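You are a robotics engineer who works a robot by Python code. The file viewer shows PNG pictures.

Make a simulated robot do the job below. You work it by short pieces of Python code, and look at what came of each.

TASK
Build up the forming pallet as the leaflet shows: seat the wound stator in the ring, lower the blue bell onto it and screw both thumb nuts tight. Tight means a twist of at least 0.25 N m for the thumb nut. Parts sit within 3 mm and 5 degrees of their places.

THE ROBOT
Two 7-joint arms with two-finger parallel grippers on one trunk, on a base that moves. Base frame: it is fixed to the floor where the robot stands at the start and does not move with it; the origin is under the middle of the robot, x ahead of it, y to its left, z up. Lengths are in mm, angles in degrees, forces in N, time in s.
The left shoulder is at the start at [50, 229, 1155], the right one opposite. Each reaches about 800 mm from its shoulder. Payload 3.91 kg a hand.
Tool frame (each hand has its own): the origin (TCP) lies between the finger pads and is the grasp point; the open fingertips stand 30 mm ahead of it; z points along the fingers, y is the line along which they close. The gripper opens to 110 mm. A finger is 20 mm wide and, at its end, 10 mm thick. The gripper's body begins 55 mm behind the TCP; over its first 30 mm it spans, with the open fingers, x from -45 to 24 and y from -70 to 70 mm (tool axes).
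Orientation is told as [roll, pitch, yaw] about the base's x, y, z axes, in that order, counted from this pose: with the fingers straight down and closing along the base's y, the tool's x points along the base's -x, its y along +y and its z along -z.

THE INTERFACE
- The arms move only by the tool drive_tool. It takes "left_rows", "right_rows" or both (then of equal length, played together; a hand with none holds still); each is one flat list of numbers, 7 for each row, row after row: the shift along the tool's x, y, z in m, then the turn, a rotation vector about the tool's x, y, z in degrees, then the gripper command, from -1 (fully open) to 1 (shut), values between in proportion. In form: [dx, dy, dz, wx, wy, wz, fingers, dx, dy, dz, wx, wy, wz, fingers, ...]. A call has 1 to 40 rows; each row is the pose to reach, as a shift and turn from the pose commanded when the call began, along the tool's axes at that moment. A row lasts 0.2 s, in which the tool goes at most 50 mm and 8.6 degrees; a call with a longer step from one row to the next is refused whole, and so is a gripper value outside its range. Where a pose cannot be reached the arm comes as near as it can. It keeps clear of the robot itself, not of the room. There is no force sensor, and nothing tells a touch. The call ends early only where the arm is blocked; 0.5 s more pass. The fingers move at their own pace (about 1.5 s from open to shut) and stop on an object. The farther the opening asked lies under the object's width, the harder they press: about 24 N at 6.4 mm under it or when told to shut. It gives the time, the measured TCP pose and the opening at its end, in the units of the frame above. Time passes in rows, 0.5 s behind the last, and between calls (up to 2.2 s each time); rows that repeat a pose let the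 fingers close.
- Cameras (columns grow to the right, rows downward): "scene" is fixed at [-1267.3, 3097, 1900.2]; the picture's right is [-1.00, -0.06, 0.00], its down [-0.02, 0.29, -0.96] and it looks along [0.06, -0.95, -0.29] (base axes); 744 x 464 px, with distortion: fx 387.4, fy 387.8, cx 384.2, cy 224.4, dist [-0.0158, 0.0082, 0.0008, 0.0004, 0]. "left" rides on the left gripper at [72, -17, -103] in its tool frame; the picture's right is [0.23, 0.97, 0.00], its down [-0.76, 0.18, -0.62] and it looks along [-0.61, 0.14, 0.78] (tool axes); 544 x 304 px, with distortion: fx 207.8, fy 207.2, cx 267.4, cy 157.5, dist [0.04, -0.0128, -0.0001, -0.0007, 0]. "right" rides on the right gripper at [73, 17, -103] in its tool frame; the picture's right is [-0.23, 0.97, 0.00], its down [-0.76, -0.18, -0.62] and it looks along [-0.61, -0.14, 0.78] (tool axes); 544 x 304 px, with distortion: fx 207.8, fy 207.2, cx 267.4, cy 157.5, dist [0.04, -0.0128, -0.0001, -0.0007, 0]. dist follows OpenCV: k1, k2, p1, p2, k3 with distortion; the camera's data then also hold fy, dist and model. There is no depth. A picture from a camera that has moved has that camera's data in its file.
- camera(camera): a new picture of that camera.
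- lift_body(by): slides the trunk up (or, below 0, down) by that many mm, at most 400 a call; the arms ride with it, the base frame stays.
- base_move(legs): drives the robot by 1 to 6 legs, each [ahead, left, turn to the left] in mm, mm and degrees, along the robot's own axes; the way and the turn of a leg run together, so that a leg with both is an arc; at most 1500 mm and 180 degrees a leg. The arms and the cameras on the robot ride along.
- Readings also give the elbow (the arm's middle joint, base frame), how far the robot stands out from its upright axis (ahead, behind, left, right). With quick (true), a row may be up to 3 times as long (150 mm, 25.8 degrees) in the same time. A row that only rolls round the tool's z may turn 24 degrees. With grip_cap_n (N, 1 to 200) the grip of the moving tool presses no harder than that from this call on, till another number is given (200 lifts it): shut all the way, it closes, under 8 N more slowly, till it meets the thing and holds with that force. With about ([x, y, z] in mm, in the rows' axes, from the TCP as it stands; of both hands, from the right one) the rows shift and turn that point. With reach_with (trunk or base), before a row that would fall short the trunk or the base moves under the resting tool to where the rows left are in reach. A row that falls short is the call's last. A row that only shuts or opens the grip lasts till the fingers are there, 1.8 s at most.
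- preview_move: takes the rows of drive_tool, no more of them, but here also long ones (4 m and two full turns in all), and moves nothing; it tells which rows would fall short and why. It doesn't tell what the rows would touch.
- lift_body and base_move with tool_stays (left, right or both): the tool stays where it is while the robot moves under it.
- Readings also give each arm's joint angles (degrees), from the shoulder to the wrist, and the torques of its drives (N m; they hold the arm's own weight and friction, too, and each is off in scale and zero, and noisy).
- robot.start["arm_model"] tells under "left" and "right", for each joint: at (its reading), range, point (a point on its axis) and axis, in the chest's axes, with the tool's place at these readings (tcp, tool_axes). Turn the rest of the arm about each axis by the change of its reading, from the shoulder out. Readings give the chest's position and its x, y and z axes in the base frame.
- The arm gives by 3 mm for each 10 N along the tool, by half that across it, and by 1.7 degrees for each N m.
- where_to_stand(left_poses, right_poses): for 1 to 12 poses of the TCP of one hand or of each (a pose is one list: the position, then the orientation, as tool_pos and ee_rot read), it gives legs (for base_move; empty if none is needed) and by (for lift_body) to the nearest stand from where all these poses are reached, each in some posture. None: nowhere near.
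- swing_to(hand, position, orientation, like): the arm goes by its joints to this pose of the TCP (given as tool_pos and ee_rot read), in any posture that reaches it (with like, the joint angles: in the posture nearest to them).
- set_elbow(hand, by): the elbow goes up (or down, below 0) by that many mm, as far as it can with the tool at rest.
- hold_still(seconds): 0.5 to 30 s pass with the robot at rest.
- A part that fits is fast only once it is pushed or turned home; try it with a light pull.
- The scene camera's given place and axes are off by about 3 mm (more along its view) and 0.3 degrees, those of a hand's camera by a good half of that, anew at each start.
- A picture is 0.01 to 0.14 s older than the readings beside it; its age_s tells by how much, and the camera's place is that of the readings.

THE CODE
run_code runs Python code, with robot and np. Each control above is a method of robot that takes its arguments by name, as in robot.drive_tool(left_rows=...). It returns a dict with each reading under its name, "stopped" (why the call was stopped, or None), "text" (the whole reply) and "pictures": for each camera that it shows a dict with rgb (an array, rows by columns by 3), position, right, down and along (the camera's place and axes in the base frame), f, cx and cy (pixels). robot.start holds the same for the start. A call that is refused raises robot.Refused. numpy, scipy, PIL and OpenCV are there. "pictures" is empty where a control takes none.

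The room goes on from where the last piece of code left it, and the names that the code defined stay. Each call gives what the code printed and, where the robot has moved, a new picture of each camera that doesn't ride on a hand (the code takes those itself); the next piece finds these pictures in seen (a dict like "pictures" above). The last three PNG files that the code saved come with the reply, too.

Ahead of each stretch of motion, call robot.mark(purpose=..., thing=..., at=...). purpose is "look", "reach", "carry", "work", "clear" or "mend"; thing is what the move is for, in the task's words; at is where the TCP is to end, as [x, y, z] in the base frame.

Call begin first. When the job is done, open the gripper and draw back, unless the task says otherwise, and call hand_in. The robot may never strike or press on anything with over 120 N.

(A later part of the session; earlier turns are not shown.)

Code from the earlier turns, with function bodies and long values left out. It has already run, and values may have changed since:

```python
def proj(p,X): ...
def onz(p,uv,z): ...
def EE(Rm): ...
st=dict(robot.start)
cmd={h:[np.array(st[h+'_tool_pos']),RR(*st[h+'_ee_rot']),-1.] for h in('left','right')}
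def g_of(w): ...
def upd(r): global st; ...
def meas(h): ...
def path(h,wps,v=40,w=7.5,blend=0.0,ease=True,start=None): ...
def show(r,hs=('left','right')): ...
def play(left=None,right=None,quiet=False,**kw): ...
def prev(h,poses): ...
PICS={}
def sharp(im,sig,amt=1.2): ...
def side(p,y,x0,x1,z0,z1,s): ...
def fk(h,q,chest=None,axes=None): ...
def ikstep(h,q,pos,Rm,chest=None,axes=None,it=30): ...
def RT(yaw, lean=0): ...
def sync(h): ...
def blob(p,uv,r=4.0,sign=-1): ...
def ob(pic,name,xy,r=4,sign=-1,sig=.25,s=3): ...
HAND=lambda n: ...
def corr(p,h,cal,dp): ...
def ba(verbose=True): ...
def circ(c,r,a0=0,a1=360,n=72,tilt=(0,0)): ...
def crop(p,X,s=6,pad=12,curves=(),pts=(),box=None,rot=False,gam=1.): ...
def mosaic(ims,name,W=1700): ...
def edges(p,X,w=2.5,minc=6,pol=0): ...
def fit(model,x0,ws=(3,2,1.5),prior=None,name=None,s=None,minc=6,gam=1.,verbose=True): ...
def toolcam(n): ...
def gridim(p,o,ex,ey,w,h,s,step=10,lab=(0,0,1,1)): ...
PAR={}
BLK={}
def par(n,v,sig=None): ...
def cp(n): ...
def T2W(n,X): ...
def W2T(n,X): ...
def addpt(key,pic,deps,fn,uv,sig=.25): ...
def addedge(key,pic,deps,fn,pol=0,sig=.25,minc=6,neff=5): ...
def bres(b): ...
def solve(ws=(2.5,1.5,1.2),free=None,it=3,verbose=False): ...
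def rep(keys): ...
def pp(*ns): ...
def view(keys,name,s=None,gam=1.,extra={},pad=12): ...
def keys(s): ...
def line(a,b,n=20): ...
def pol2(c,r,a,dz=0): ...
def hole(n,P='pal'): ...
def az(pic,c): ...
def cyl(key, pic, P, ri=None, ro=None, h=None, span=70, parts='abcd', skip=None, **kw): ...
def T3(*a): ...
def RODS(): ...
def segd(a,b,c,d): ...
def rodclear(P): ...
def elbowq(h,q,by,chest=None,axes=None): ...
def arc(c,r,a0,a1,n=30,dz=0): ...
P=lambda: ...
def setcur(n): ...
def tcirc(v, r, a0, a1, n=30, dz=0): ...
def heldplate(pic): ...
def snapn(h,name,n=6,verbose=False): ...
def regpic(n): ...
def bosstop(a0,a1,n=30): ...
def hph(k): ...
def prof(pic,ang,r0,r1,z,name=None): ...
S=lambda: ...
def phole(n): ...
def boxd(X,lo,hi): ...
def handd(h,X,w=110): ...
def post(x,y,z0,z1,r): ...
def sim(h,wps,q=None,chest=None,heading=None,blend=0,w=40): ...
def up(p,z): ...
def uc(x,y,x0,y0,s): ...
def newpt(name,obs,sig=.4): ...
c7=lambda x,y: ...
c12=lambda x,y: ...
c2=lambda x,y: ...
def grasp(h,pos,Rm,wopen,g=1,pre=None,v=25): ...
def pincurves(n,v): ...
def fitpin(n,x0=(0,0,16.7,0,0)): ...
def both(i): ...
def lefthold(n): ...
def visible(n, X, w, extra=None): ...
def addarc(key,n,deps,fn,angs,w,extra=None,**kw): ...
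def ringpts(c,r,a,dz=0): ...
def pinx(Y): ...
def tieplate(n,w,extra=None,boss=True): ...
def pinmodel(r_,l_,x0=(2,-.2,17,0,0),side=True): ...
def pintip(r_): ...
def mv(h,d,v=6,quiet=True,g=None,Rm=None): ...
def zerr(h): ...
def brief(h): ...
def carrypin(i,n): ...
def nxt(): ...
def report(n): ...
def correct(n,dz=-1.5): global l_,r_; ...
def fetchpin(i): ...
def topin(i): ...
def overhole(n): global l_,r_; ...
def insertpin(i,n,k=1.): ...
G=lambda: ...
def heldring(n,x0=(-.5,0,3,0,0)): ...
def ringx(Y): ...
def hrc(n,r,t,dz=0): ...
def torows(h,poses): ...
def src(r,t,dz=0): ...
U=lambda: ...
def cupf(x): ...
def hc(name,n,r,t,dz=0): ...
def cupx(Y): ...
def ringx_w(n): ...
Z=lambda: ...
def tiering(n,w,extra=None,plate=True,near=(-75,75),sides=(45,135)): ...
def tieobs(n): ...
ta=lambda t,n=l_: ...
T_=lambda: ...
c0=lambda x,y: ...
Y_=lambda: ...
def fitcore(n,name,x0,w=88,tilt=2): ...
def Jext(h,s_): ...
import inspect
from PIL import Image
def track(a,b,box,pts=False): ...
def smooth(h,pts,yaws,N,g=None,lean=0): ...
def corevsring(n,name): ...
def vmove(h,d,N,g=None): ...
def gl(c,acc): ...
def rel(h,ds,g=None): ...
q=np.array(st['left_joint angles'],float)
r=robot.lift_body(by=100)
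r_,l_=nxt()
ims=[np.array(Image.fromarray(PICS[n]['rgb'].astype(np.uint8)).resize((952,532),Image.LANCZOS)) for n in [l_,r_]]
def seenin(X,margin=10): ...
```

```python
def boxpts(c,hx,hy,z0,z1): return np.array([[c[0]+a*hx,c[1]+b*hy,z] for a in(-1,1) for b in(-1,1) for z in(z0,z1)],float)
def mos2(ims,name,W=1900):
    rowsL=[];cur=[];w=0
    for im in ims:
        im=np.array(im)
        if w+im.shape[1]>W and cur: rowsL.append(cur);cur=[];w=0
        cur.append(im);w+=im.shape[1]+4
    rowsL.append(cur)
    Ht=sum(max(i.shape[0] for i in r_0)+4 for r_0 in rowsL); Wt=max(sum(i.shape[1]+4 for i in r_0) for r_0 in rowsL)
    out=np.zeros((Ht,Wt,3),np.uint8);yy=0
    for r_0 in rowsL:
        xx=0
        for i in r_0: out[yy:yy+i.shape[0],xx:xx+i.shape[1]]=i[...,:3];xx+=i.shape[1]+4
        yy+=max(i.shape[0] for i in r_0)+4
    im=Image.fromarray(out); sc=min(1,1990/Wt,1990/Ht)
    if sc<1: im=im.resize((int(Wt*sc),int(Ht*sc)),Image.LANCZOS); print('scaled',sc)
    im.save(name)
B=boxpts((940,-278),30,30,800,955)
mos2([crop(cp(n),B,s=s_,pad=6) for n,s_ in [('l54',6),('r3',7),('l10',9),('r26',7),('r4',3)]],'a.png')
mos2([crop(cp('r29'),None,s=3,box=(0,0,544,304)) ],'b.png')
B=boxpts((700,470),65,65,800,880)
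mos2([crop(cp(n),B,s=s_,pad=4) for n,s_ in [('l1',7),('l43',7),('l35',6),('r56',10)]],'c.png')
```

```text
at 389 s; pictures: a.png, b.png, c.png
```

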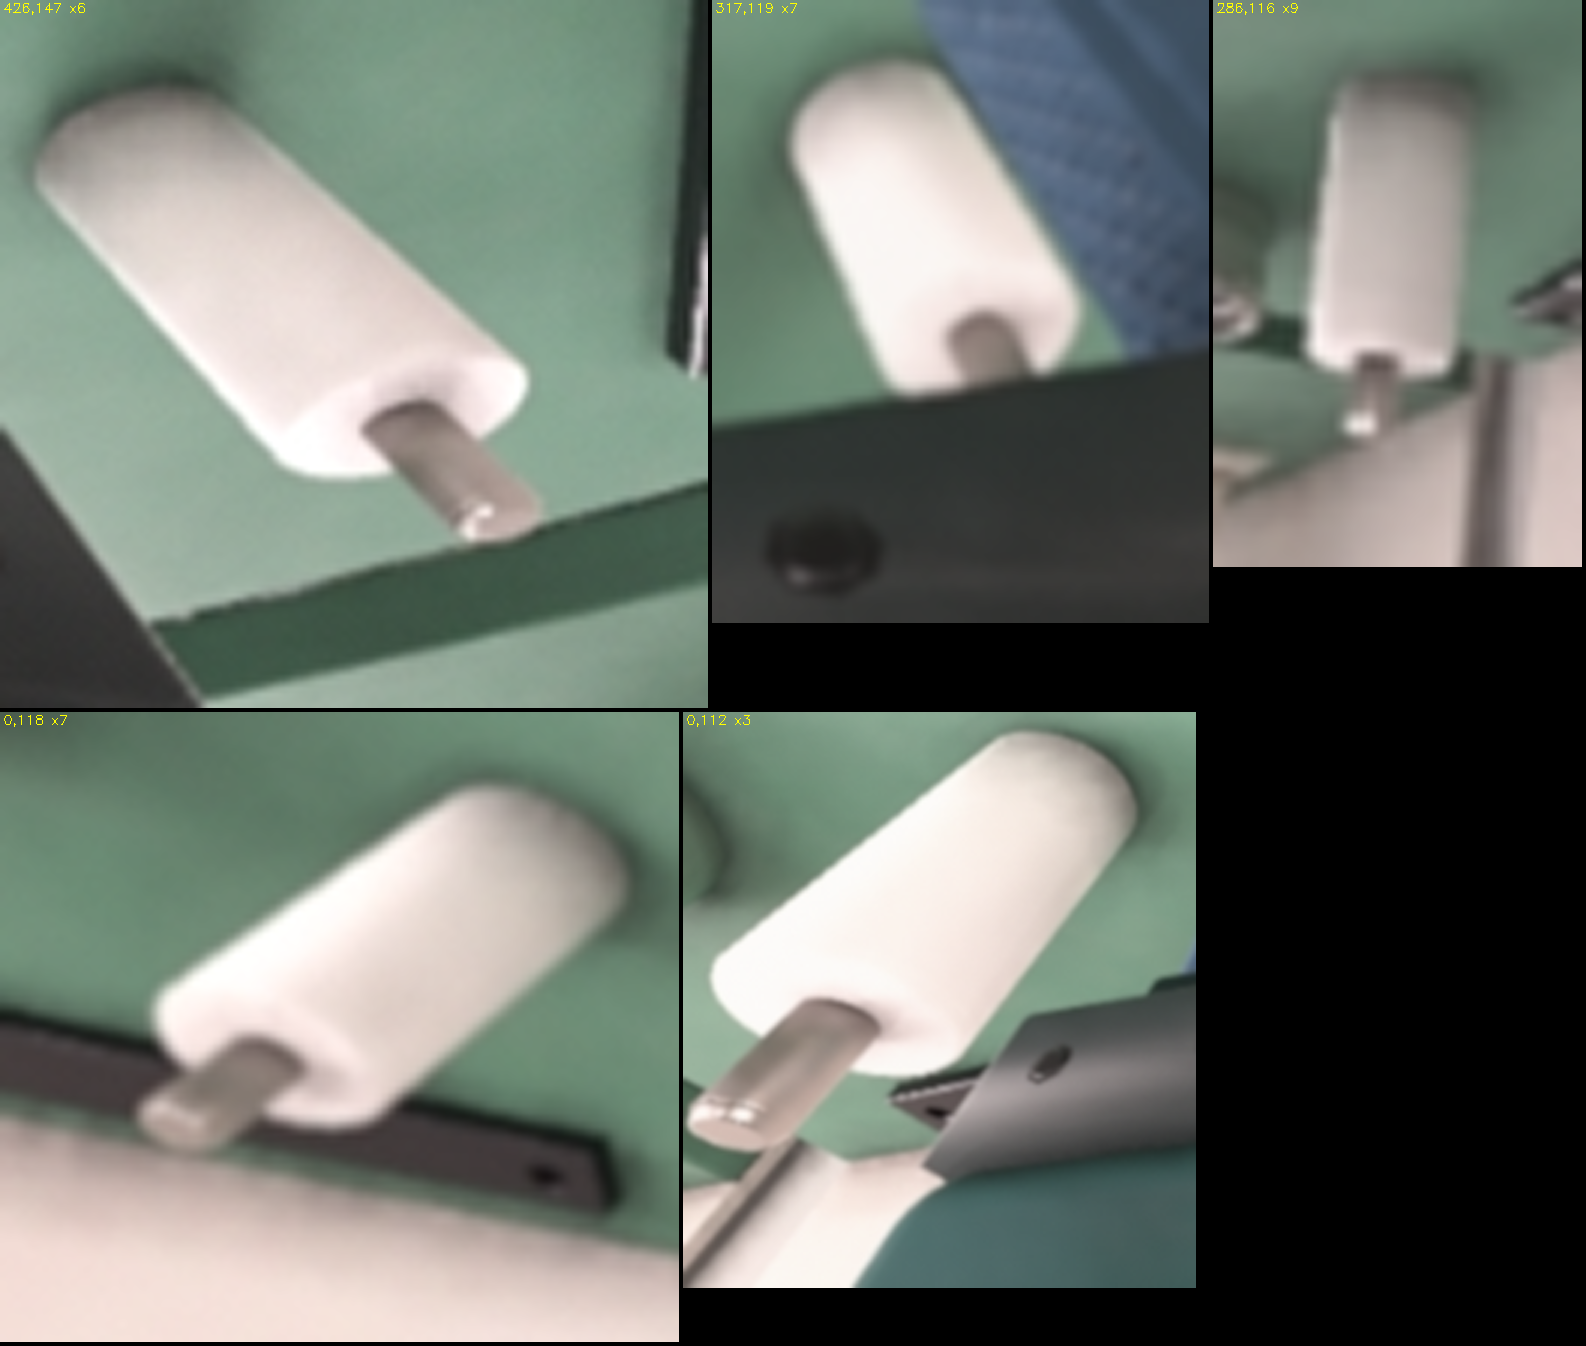

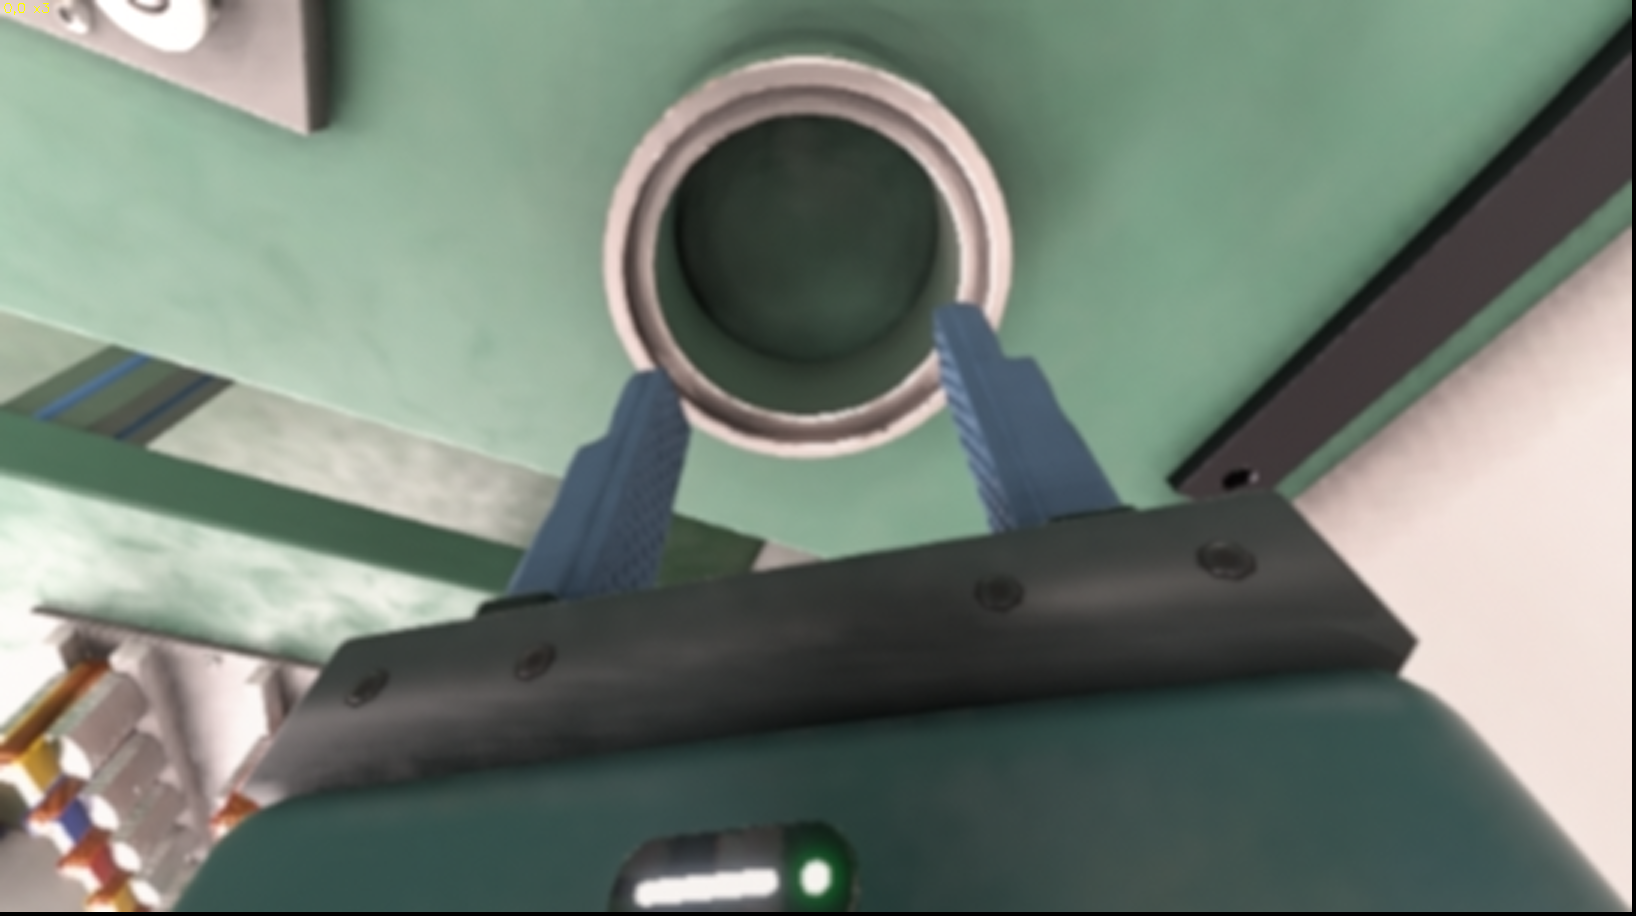

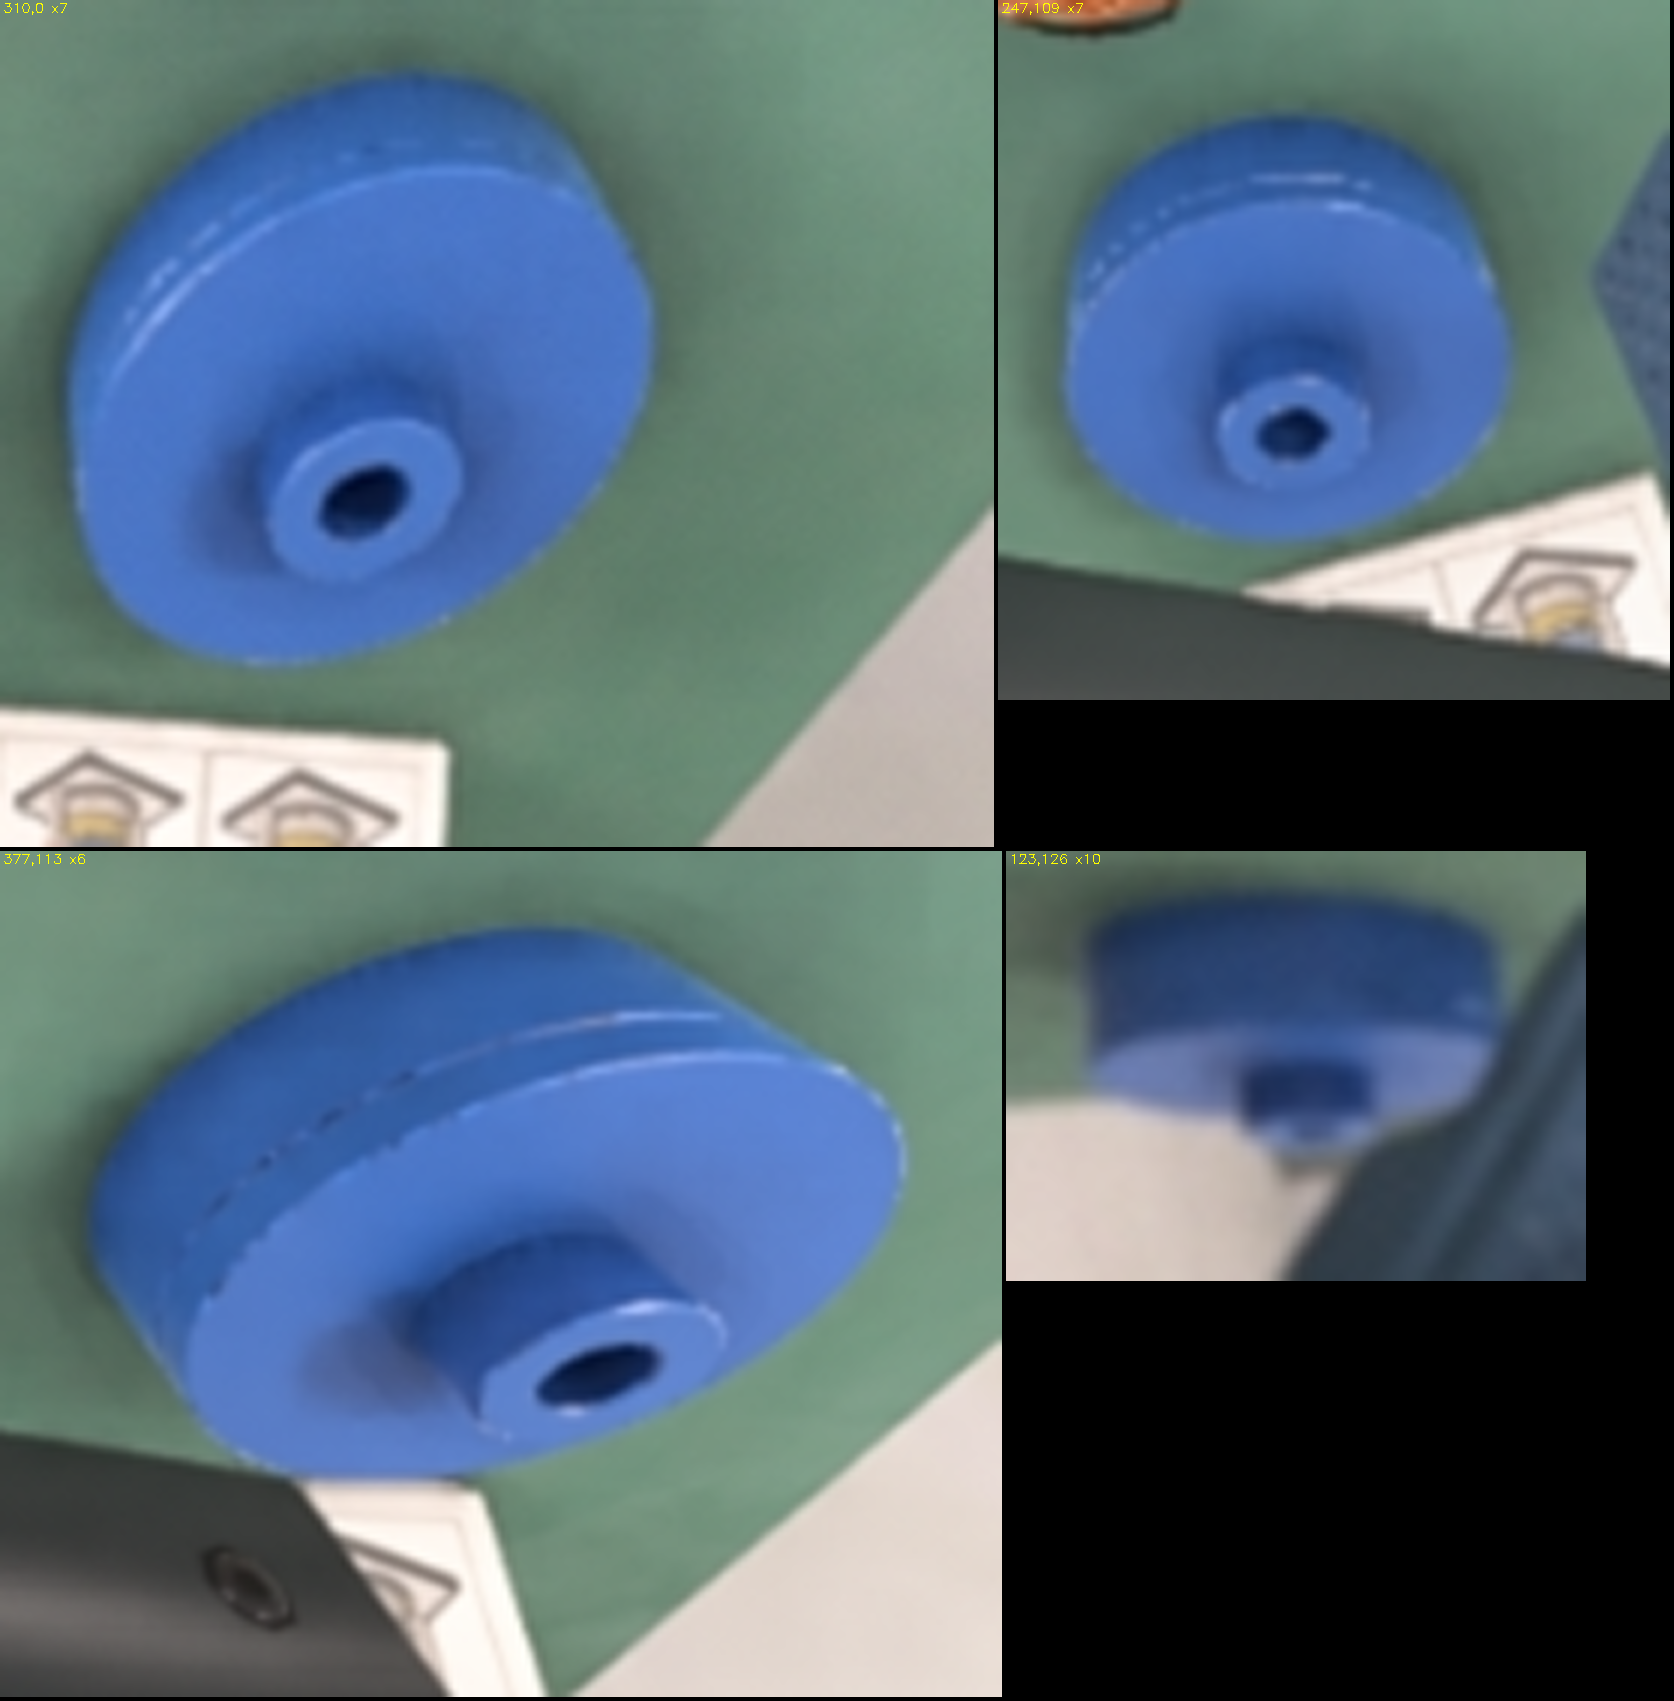

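```python
def tri2(obs):
    A=np.zeros((3,3));b=np.zeros(3);L=[]
    for n,uv in obs:
        p=cp(n);o=np.array(p['position'],float);X=onz(p,uv,o[2]-100) ; d=np.array(X,float).ravel()-o; d/=np.linalg.norm(d)
        M=np.eye(3)-np.outer(d,d);A+=M;b+=M@o
    X=np.linalg.solve(A,b)
    return X,[np.round(proj(cp(n),X[None])[0]-np.array(uv).ravel(),1).tolist() for n,uv in obs]
print(tri2([('l54',uc(503,512,426,147,6)),('r4',uc(48,418,0,112,3)),('r26',uc(178,410,0,118,7)),('l10',uc(155,425,286,116,9))]))
print(tri2([('l54',uc(402,415,426,147,6)),('r4',uc(160,308,0,112,3)),('r26',uc(265,352,0,118,7)),('r3',uc(272,335,317,119,7))]))
print(tri2([('l1',uc(365,502,310,0,7)),('l43',uc(295,435,247,109,7)),('l35',uc(600,527,377,113,6)),('r56',uc(302,280,123,126,10))]))
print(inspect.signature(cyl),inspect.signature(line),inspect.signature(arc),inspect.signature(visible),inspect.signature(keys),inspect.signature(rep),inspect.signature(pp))
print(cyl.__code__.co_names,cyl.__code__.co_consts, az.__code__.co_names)
print(az('l54',[940,-278]), ringpts([0,0,0],1,np.array([0,90.])))
```

```text
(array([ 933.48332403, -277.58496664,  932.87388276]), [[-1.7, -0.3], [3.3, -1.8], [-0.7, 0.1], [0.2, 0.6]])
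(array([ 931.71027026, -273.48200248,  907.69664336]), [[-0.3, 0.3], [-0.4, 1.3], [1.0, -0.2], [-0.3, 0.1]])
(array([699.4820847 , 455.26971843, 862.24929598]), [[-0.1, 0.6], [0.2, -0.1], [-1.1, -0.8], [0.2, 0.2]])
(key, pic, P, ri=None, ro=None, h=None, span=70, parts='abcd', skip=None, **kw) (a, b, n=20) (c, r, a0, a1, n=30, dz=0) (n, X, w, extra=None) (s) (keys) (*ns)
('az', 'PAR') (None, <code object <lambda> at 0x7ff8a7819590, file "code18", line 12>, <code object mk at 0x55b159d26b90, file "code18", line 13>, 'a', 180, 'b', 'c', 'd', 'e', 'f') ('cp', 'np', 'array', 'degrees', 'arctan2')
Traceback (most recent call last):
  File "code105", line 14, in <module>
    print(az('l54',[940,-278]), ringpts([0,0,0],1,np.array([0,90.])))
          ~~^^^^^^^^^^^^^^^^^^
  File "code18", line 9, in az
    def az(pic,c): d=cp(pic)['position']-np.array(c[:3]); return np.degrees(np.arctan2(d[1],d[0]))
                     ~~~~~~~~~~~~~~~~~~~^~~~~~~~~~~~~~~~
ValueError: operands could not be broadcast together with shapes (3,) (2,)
at 389 s; pictures: none, as the robot has not moved
```

```python
def rp(x,y,z,r,a):
    a=np.radians(np.asarray(a,float)); return np.c_[x+r*np.cos(a),y+r*np.sin(a),np.full(len(a),z)]
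def azn(n,x,y):
    o=cp(n)['position']; return np.degrees(np.arctan2(o[1]-y,o[0]-x)),np.hypot(o[1]-y,o[0]-x)
def sil(n,x,y,r,z0,z1,sd,N=12):
    a,D=azn(n,x,y); t=np.radians(a+sd*np.degrees(np.arccos(min(r/D,1))))
    return np.c_[np.full(N,x+r*np.cos(t)),np.full(N,y+r*np.sin(t)),np.linspace(z0,z1,N)]
def drop(pre):
    for k in [k for k in BLK if k.startswith(pre)]: BLK.pop(k)
def ks(pre): return [k for k in BLK if k.startswith(pre)]
par('md',[932,-274,908,27.5,933,9,800],[5,5,5,2,5,2,1])
def M_(): return PAR['md']
def addmand(n,base=True,sides=(1,-1),far=True,stub=True,top=True):
    a0,_=azn(n,*M_()[:2])
    for sd in sides: addedge(f'md_s{sd}_{n}',n,['md'],lambda n=n,sd=sd:sil(n,M_()[0],M_()[1],M_()[3],812,900,sd))
    if base: addedge(f'md_b_{n}',n,['md'],lambda a0=a0:rp(M_()[0],M_()[1],M_()[6],M_()[3],a0+np.arange(-70,71,10)))
    if far:
        for sd in(1,-1): addedge(f'md_f{sd}_{n}',n,['md'],lambda a0=a0,sd=sd:rp(M_()[0],M_()[1],M_()[2],M_()[3],a0+sd*np.arange(95,146,10)),neff=3)
    if stub:
        for sd in(1,-1): addedge(f'md_t{sd}_{n}',n,['md'],lambda n=n,sd=sd:sil(n,M_()[0],M_()[1],M_()[5],M_()[2]+3,M_()[4]-3,sd,6),neff=3)
        if top: addedge(f'md_u_{n}',n,['md'],lambda a0=a0:rp(M_()[0],M_()[1],M_()[4],M_()[5]-0.5,a0+180+np.arange(-60,61,20)),neff=2)
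for n in ['l54','r4','r26']: addmand(n)
solve(ws=(4,3,2,1.2),free=['md','dp_l54','dp_r4','dp_r26']); pp('md'); rep(ks('md_'))
view(ks('md_'),'a.png',s=5)
par('bl',[699.5,455.3,840,60,862,20.5,9.5,800],[5,5,5,4,4,2,2,1])
def B_(): return PAR['bl']
def addbell(n):
    a0,_=azn(n,*B_()[:2])
    addedge(f'bl_b_{n}',n,['bl'],lambda:rp(B_()[0],B_()[1],B_()[7],B_()[3],a0+np.arange(-70,71,7)))
    for sd in(1,-1): addedge(f'bl_f{sd}_{n}',n,['bl'],lambda sd=sd:rp(B_()[0],B_()[1],B_()[2],B_()[3],a0+sd*np.arange(90,146,6)),neff=3)
    addedge(f'bl_h_{n}',n,['bl'],lambda:rp(B_()[0],B_()[1],B_()[4],B_()[6],np.arange(0,360,20)))
    addedge(f'bl_n_{n}',n,['bl'],lambda:rp(B_()[0],B_()[1],B_()[4],B_()[5],a0+np.arange(-70,71,14)),neff=3)
for n in ['l1','l43','l35']: addbell(n)
solve(ws=(4,3,2,1.2),free=['bl','dp_l35']); pp('bl'); rep(ks('bl_'))
view(ks('bl_'),'b.png',s=5)
```

```text
md [ 932.04 -275.95  904.87   27.15  935.51    8.95  801.1 ] +- [0.53 0.56 0.41 0.09 0.34 0.07 0.61]
md_s1_l54 n12 0.08/0.08; md_s-1_l54 n12 -0.04/0.06; md_b_l54 n15 -0.04/0.30; md_f1_l54 n6 -0.06/0.07; md_f-1_l54 n6 0.01/0.29; md_t1_l54 n6 -0.07/0.07; md_t-1_l54 n4 -0.16/0.26; md_u_l54 n6 0.08/0.13; md_s1_r4 n12 0.06/0.06; md_s-1_r4 n12 0.06/0.06; md_b_r4 n15 -0.06/0.26; md_f1_r4 n6 -0.33/0.44; md_f-1_r4 n6 -0.14/0.26; md_t1_r4 n5 -0.15/0.15; md_t-1_r4 n5 -0.46/0.46; md_u_r4 n5 0.04/0.05; md_s1_r26 n12 0.18/0.18; md_s-1_r26 n12 -0.06/0.07; md_b_r26 n15 -0.06/0.18; md_f1_r26 n6 -0.19/0.21; md_f-1_r26 n6 -0.20/0.20; md_t1_r26 n6 -0.07/0.20; md_t-1_r26 n6 0.03/0.25; md_u_r26 n6 -0.65/0.65
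bl [699.07 454.78 842.69  60.93 862.47  20.57   9.17 799.87] +- [0.2  0.14 0.4  0.17 0.29 0.19 0.11 0.37]
bl_b_l1 n21 0.09/0.09; bl_f1_l1 n10 0.01/0.13; bl_f-1_l1 n10 0.15/0.19; bl_h_l1 n18 -0.03/0.16; bl_n_l1 n11 0.17/0.17; bl_b_l43 n21 -0.05/0.07; bl_f1_l43 n10 -0.05/0.13; bl_f-1_l43 n10 -0.35/0.35; bl_h_l43 n18 -0.04/0.09; bl_n_l43 n11 -0.20/0.20; bl_b_l35 n21 -0.05/0.07; bl_f1_l35 n8 0.24/0.24; bl_f-1_l35 n10 0.06/0.12; bl_h_l35 n18 -0.06/0.19; bl_n_l35 n10 -0.06/0.19
at 389 s; pictures: a.png, b.png
```

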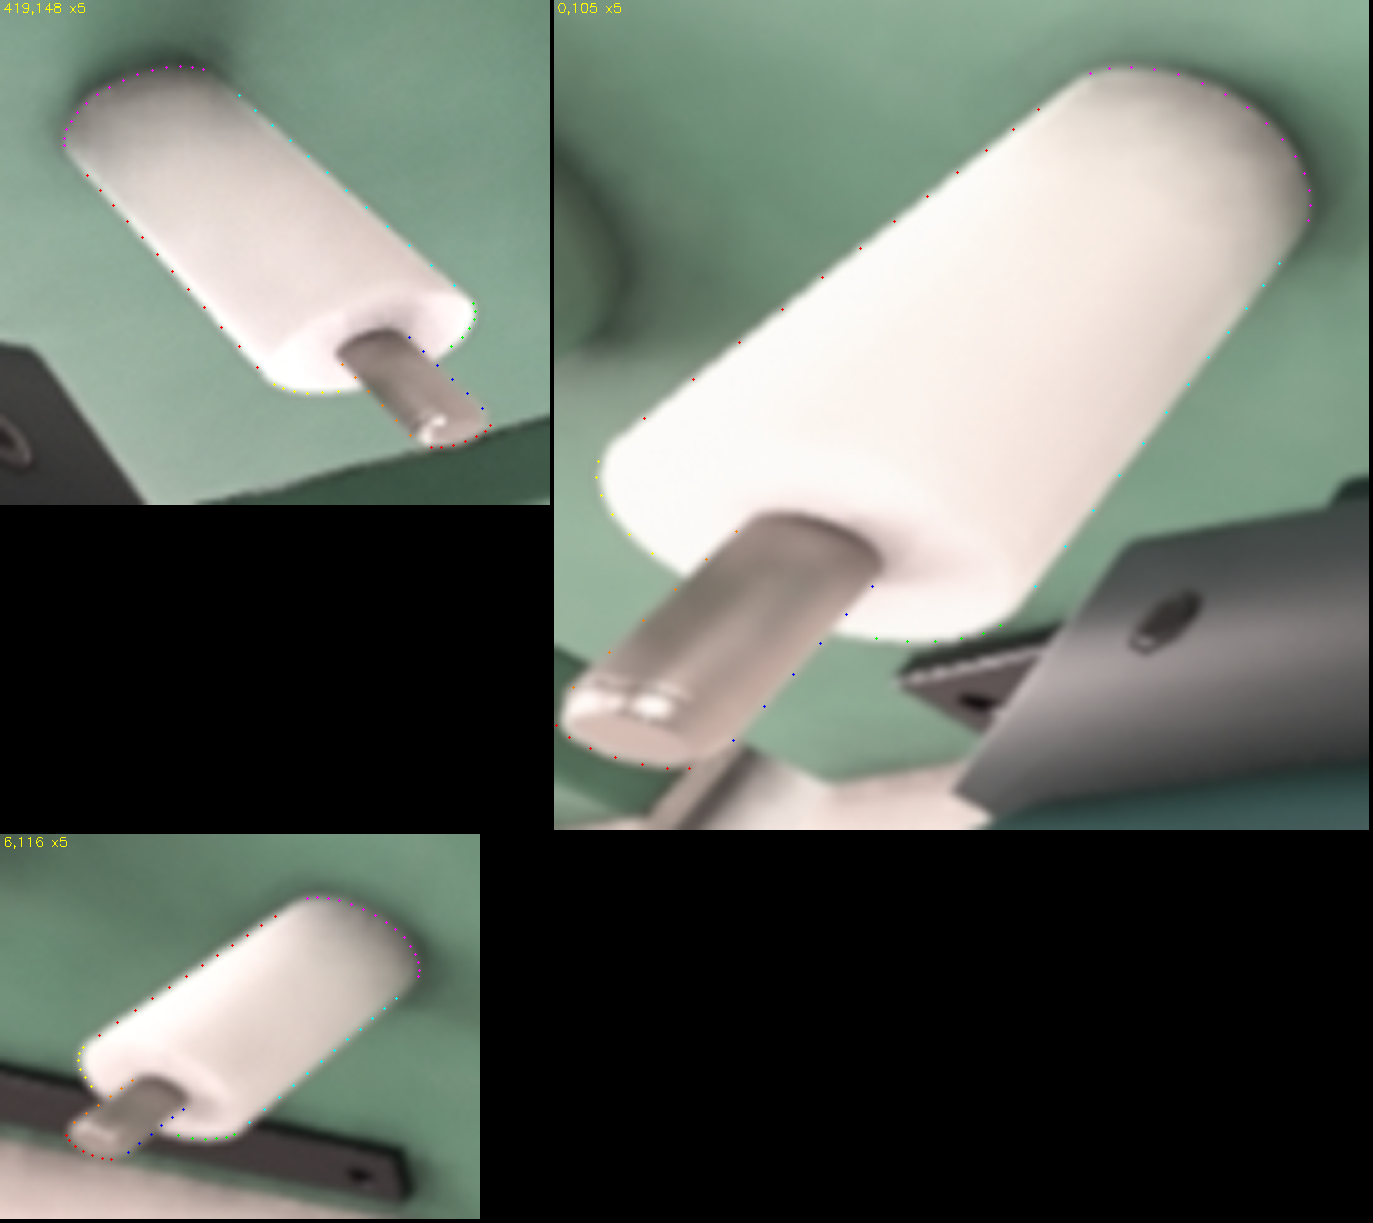

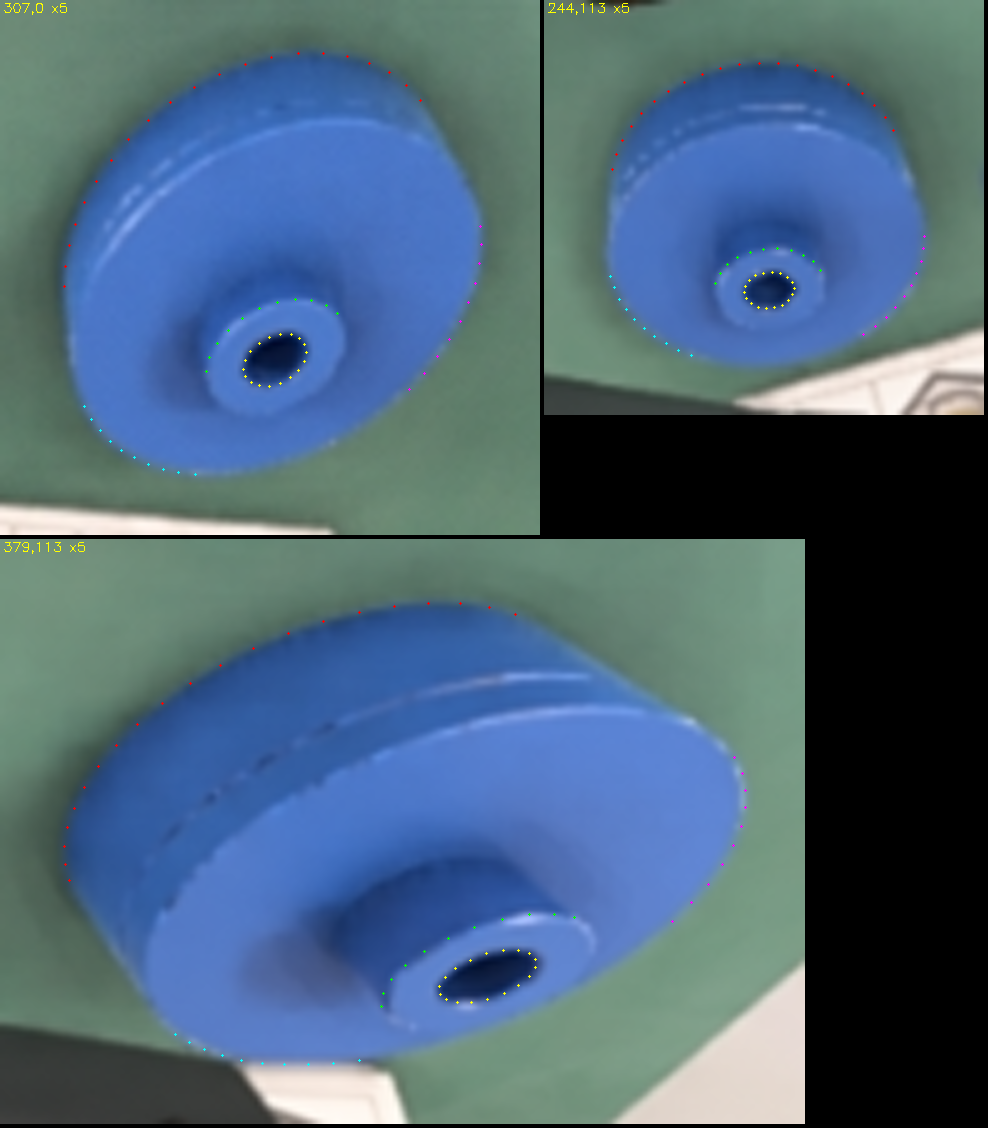

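```python
V=lambda *a:np.array(a,float)
def post_(h,wps,**kw):
    rows=path(h,wps,**kw); return rows
yy=-140
wpsL=[(V(587.4,-26.3,1105),RT(-154,0),g_of(10)),(V(592,170,1105),RT(-148,0),g_of(50)),(V(560,280,950),RT(yy,0),g_of(50)),(V(505,285,885),RT(yy,0),g_of(50))]
rowsL=path('left',wpsL,v=40,blend=45)
print(len(rowsL))
for q in rowsL: print(q[0].round(),round(np.hypot(q[0][0]-582,q[0][1]-72)),round(np.linalg.norm(q[0]+[0,0,190]-V(324,198,1211))))
ext=rowsL+[(V(494,283,868),RT(yy,0),g_of(50)),(V(486,279,859),RT(yy,0),g_of(50)),(V(474.1,275.1,858),RT(yy,0),g_of(60))]
prev('left',ext); q_=sim('left',[(q[0],q[1],None) for q in ext])
```

```text
16
[ 587.  -26. 1028.] 98 346
[ 587.  -26. 1065.] 98 348
[ 588.  -14. 1092.] 86 346
[ 588.   12. 1104.] 61 334
[ 589.   49. 1105.] 24 316
[ 590.   87. 1105.] 17 300
[ 591.  125. 1105.] 54 289
[ 590.  159. 1098.] 87 280
[ 587.  187. 1079.] 115 269
[ 581.  209. 1050.] 137 258
[ 574.  231. 1019.] 159 252
[568. 253. 988.] 181 252
[558. 270. 958.] 200 253
[541. 280. 929.] 212 249
[517. 284. 899.] 222 244
[505. 285. 885.] 226 243
every row is in reach
[474. 275. 858.] [   0.    0. -140.] q [  72.   84. -119.  142.   49.  -65.  -77.] err 0 elbow [ 341.  506. 1187.] hand {'rodL': 20, 'rodR': 27} arm {}
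at 389 s; pictures: scene
```

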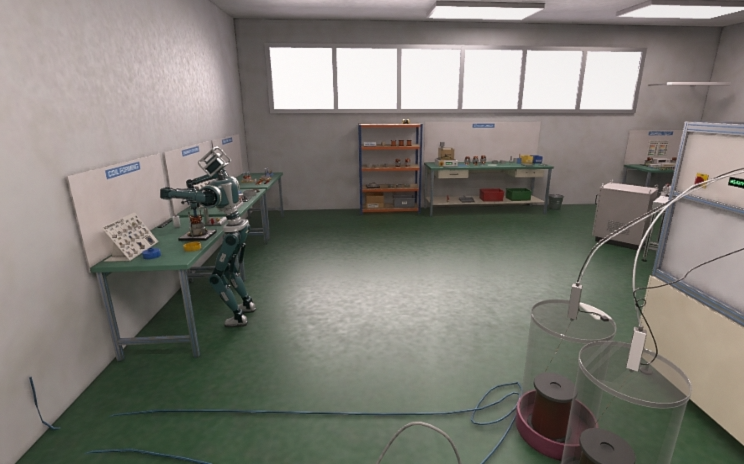

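```python
robot.mark(purpose='reach',thing='yellow ring',at=[474,275,858])
play(left=rowsL)
print(st['chest position'])
r_,l_=nxt()
def addyr(n,w,key='yr'):
    a0,_=azn(n,*PAR[key][:2]); Y=lambda:PAR[key]
    addarc(f'{key}_i_{n}',n,[key],lambda a:rp(Y()[0],Y()[1],Y()[2],Y()[4],a),a0+np.arange(-110,111,6),w)
    addarc(f'{key}_o_{n}',n,[key],lambda a:rp(Y()[0],Y()[1],Y()[2],Y()[3],a),a0+np.arange(60,301,6),w)
addyr(l_,50)
solve(ws=(5,3,1.5),free=['dp_'+l_]); print(PAR['dp_'+l_].round(2),cp(l_)['tcp'].round(1)); rep([k for k in BLK if k.endswith(l_)])
view([k for k in BLK if k.endswith(l_)],'a.png',s=4)
```

```text
t 392.8 stopped None
left [501.4, 283.0, 885.2] [-0.1, 0.0, -139.6] w 49.8 err [-3.6 -2.   0.2] q [73.5, 84.9, -111.1, 140.8, 58.5, -68.7, -82.3] tq [3.07, 1.63, 3.43, 1.38, -0.11, 0.08, 0.02] elbow [336.1, 505.5, 1195.1]
[294.1, -35.8, 1214.6]
[ 678.7 -209.1 1077.5] [ -0.27 -41.88 131.18]
[-0.17 -1.91  0.15 -0.04 -0.02  0.07] [501.6 283.6 884.8]
yr_i_l601_l60 n26 0.12/0.21; yr_o_l601_l60 n9 -0.22/0.22
at 393 s; pictures: scene, a.png
```

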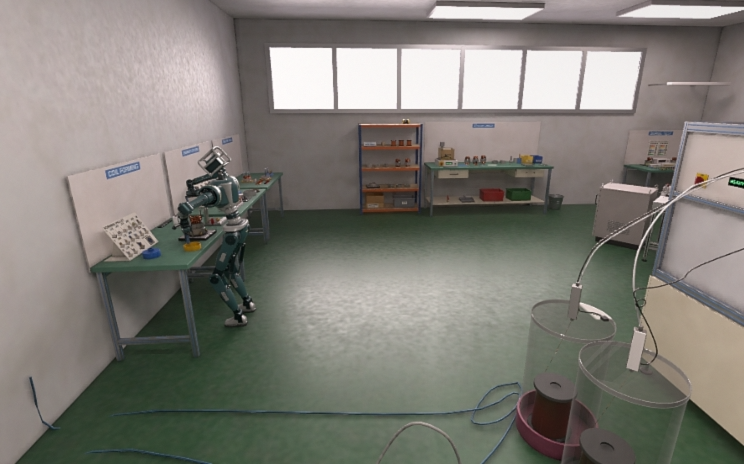

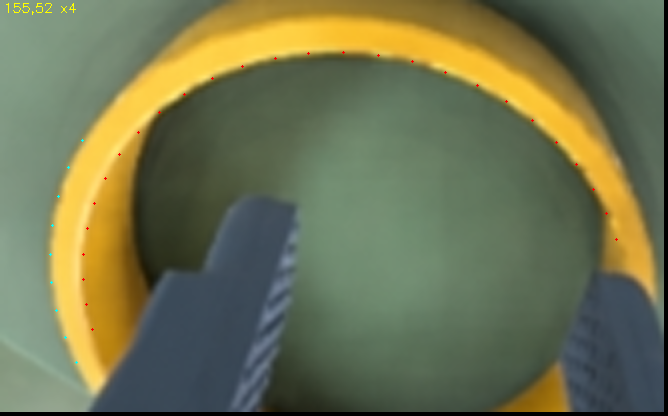

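```python
Ry=RT(yy,0)
play(left=[(V(501,284,878),Ry,g_of(50)),(V(495,282.5,868),Ry,g_of(55)),(V(488,280,861),Ry,g_of(62)),(V(481,277.8,858.3),Ry,g_of(72)),(V(476.5,276.2,858),Ry,g_of(80))])
r_,l_=nxt()
addyr(l_,80)
solve(ws=(5,3,1.5),free=['dp_'+l_]); print(PAR['dp_'+l_].round(2),cp(l_)['tcp'].round(1)); rep([k for k in BLK if k.endswith(l_)])
view([k for k in BLK if k.endswith(l_)],'a.png',s=4)
```

```text
t 394.2 stopped None
left [477.4, 275.7, 857.9] [0.0, 0.0, -139.7] w 80.0 err [ 0.9 -0.5 -0.1] q [67.4, 83.6, -114.9, 141.4, 48.4, -64.9, -76.6] tq [2.86, 3.15, 3.24, 2.2, 0.08, -0.05, -0.07] elbow [341.0, 508.6, 1188.1]
[ 678.7 -209.1 1077.4] [ -0.26 -41.88 131.18]
[-1.01 -1.42  0.23 -0.02 -0.01 -0.04] [475.7 275.  856.8]
yr_i_l611_l61 n22 0.11/0.12; yr_o_l613_l61 n6 -0.31/0.35
at 394 s; pictures: scene, a.png
```

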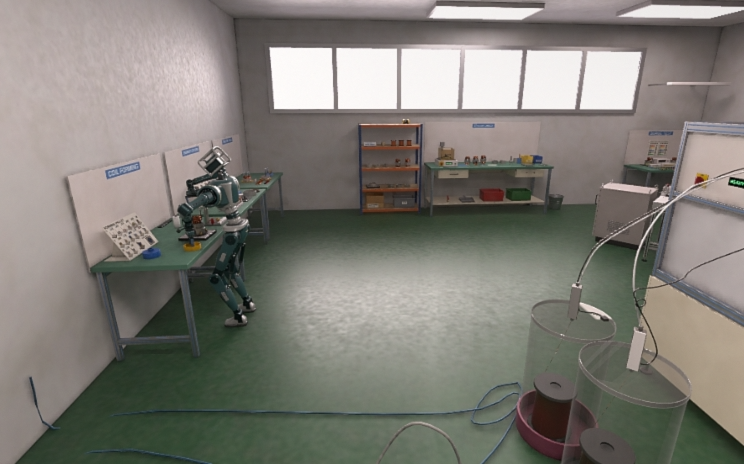

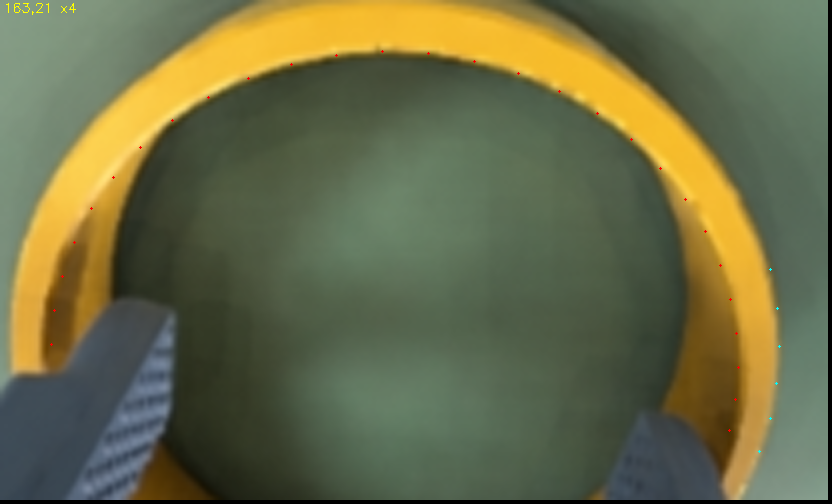

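```python
play(left=rel('left',[(-1.2,0,0.6,g_of(88)),(-1.2,0,0.6,g_of(96)),(-1.2,0,0.6,-1),(-1.2,0,0.6,-1),(-1.2,0,0.6,-1)]))
assert 89<st['left_width']<96
robot.mark(purpose='carry',thing='yellow ring',at=[590,-26,960])
pa=cmd['left'][0].copy()
first=[(pa+V(1,0.5,3),Ry,-1),(pa+V(6,2.5,10),Ry,-1),(pa+V(17,6,22),Ry,-1)]
YY=-159.5
rowsL=first+path('left',[(V(565,282,955),Ry,-1),(V(600,215,1135),RT(-150,0),-1),(V(591,-26,1135),RT(YY,0),-1),(V(591,-26,1058),RT(YY,0),-1)],v=35,blend=40,start=(first[-1][0],Ry,-1))
for q in rowsL: print(q[0].round(),round(np.hypot(q[0][0]-582,q[0][1]-72)),round(np.linalg.norm(q[0]+[0,0,190]-V(324,198,1214))))
prev('left',rowsL)
```

```text
t 400.2 stopped None
left [475.3, 276.3, 858.3] [-0.1, 0.0, -139.7] w 95.2 err [ 0.   0.1 -0.3] q [67.3, 84.0, -114.9, 141.6, 48.4, -64.8, -76.9] tq [2.78, 2.96, 3.14, 1.99, -0.02, -0.1, -0.04] elbow [339.3, 504.9, 1186.5]
[476. 277. 862.] 230 236
[481. 279. 869.] 230 235
[492. 282. 881.] 229 237
[504. 282. 893.] 224 238
[528. 282. 917.] 217 245
[550. 281. 943.] 211 254
[565. 275. 971.] 204 259
[ 574.  265. 1001.] 193 260
[ 580.  253. 1033.] 181 262
[ 586.  241. 1065.] 169 269
[ 592.  229. 1096.] 158 280
[ 597.  213. 1121.] 141 290
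[ 599.  187. 1133.] 116 296
[ 598.  154. 1135.] 84 299
[ 596.  120. 1135.] 50 304
[ 595.   86. 1135.] 19 314
[ 594.   51. 1135.] 24 327
[ 593.   17. 1135.] 56 342
[ 592.  -10. 1128.] 83 354
[ 591.  -24. 1107.] 96 357
[ 591.  -26. 1075.] 98 352
[ 591.  -26. 1058.] 98 350
every row is in reach
at 400 s; pictures: scene
```

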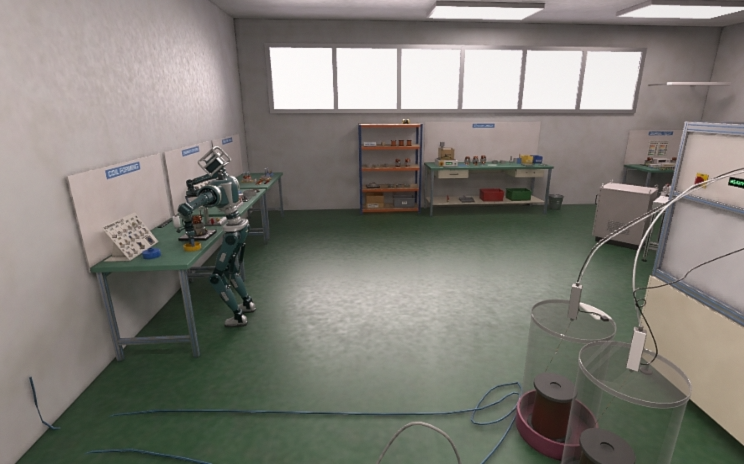

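```python
play(left=rowsL[:4])
r_,l_=nxt()
par('hy',[0,0,24.5,0,0],[4,4,6,2,2])
def addhy(n,name,w):
    addarc(f'{name}_i_{n}',n,[name],lambda a:hc(name,n,56.9,a),np.arange(-110,111,6),w)
    addarc(f'{name}_o_{n}',n,[name],lambda a:hc(name,n,63.2,a),np.r_[np.arange(-130,-55,6),np.arange(55,130,6)],w)
    addarc(f'{name}_b_{n}',n,[name],lambda a:hc(name,n,56.9,a,33.3),np.arange(70,291,6),w)
addhy(l_,'hy',95)
solve(ws=(4,2,1.2),free=['hy']); pp('hy'); rep(ks('hy_'))
view(ks('hy_'),'a.png',s=4,pad=30)
print(hc('hy',l_,0,np.array([0.])),hc('hy',l_,0,np.array([0.]),33.3))
```

```text
t 403.6 stopped None
left [502.4, 282.0, 892.1] [-0.1, -0.1, -139.7] w 95.2 err [-1.9 -0.2 -0.8] q [72.9, 84.8, -108.8, 141.5, 59.7, -70.0, -82.3] tq [3.47, 1.82, 3.84, 1.53, -0.06, 0.07, 0.02] elbow [341.5, 506.2, 1196.6]
[ 678.7 -209.1 1077.4] [ -0.26 -41.88 131.18]
hy [-0.34  0.23 23.69 -0.03 -0.28] +- [0.07 0.11 0.25 0.2  0.19]
hy_i_l621_l62 n22 -0.13/0.20; hy_o_l622_l62 n8 0.50/0.50; hy_b_l621_l62 n30 -0.05/0.07
[[502.8498874  281.1217094  867.88568389]] [[502.67127552 281.03733674 834.58626979]]
at 410 s; pictures: scene, a.png
```

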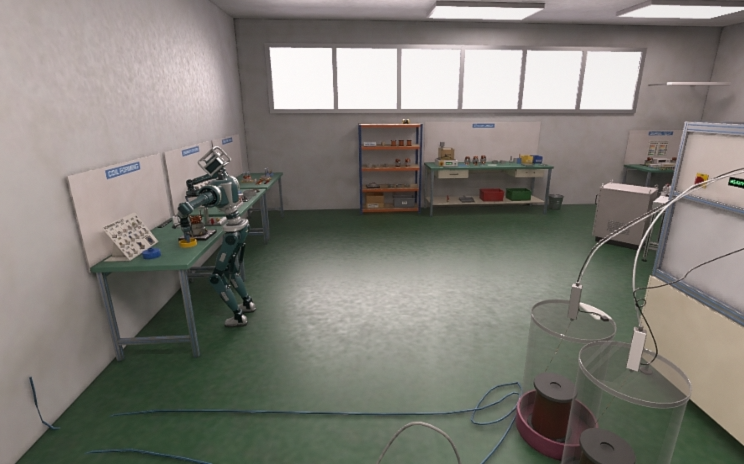

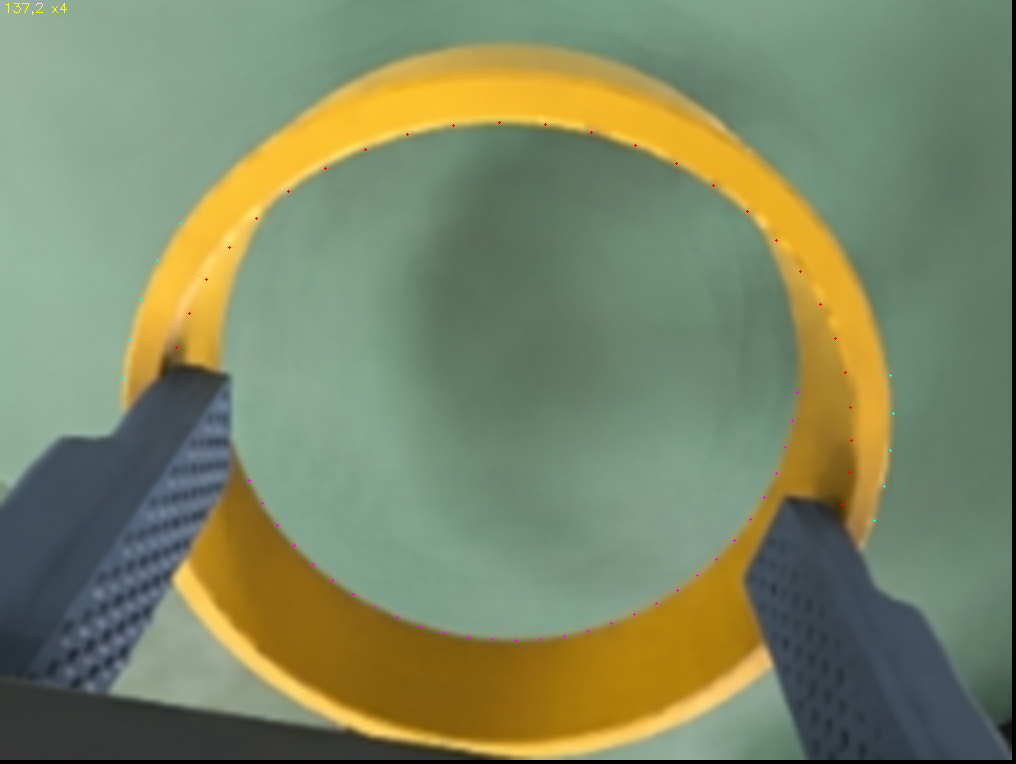

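```python
play(left=rowsL[4:])
r_,l_=nxt()
par('hy2',PAR['hy'].copy(),[4,4,6,2,2]); addhy(l_,'hy2',95)
solve(ws=(3,2,1.2),free=['hy2']); pp('hy2'); rep(ks('hy2_'))
print(hc('hy2',l_,0,np.array([0.])),hc('hy2',l_,0,np.array([0.]),33.3))
cv_=[rp(590,-26,926.7,55.8,np.arange(0,360,5)),rp(589.4,-25.8,883.2,63.5,np.arange(0,360,5)),rp(590,-26,982,44,np.arange(0,360,5))]
mos2([crop(cp(l_),None,s=5,box=(130,0,410,230),curves=cv_)],'a.png')
mos2([crop(cp(r_),np.array([[589,-26,830],[589,-26,1060],[520,-80,900],[660,30,900.]]),s=6,rot=True,curves=cv_)],'b.png')
```

```text
t 416.1 stopped None
left [592.2, -27.9, 1057.4] [-0.1, -0.3, -159.0] w 95.5 err [ 1.2 -1.9 -0.6] q [103.2, 12.3, -94.7, 117.3, 100.9, -82.4, -60.4] tq [10.31, 1.35, 6.49, -1.48, 0.04, 0.02, 0.03] elbow [617.5, 268.4, 1281.3]
[ 678.7 -209.2 1077.2] [ -0.31 -41.93 131.17]
hy2 [-1.800e-01  2.000e-02  2.329e+01 -6.000e-02  6.000e-02] +- [0.07 0.1  0.24 0.2  0.18]
hy2_i_l631_l63 n15 0.02/0.14; hy2_o_l632_l63 n4 0.21/0.36; hy2_b_l631_l63 n30 -0.07/0.12
[[ 591.50046299  -27.50098529 1033.84368166]] [[ 591.34682877  -27.55382831 1000.54407799]]
at 420 s; pictures: scene, a.png, b.png
```

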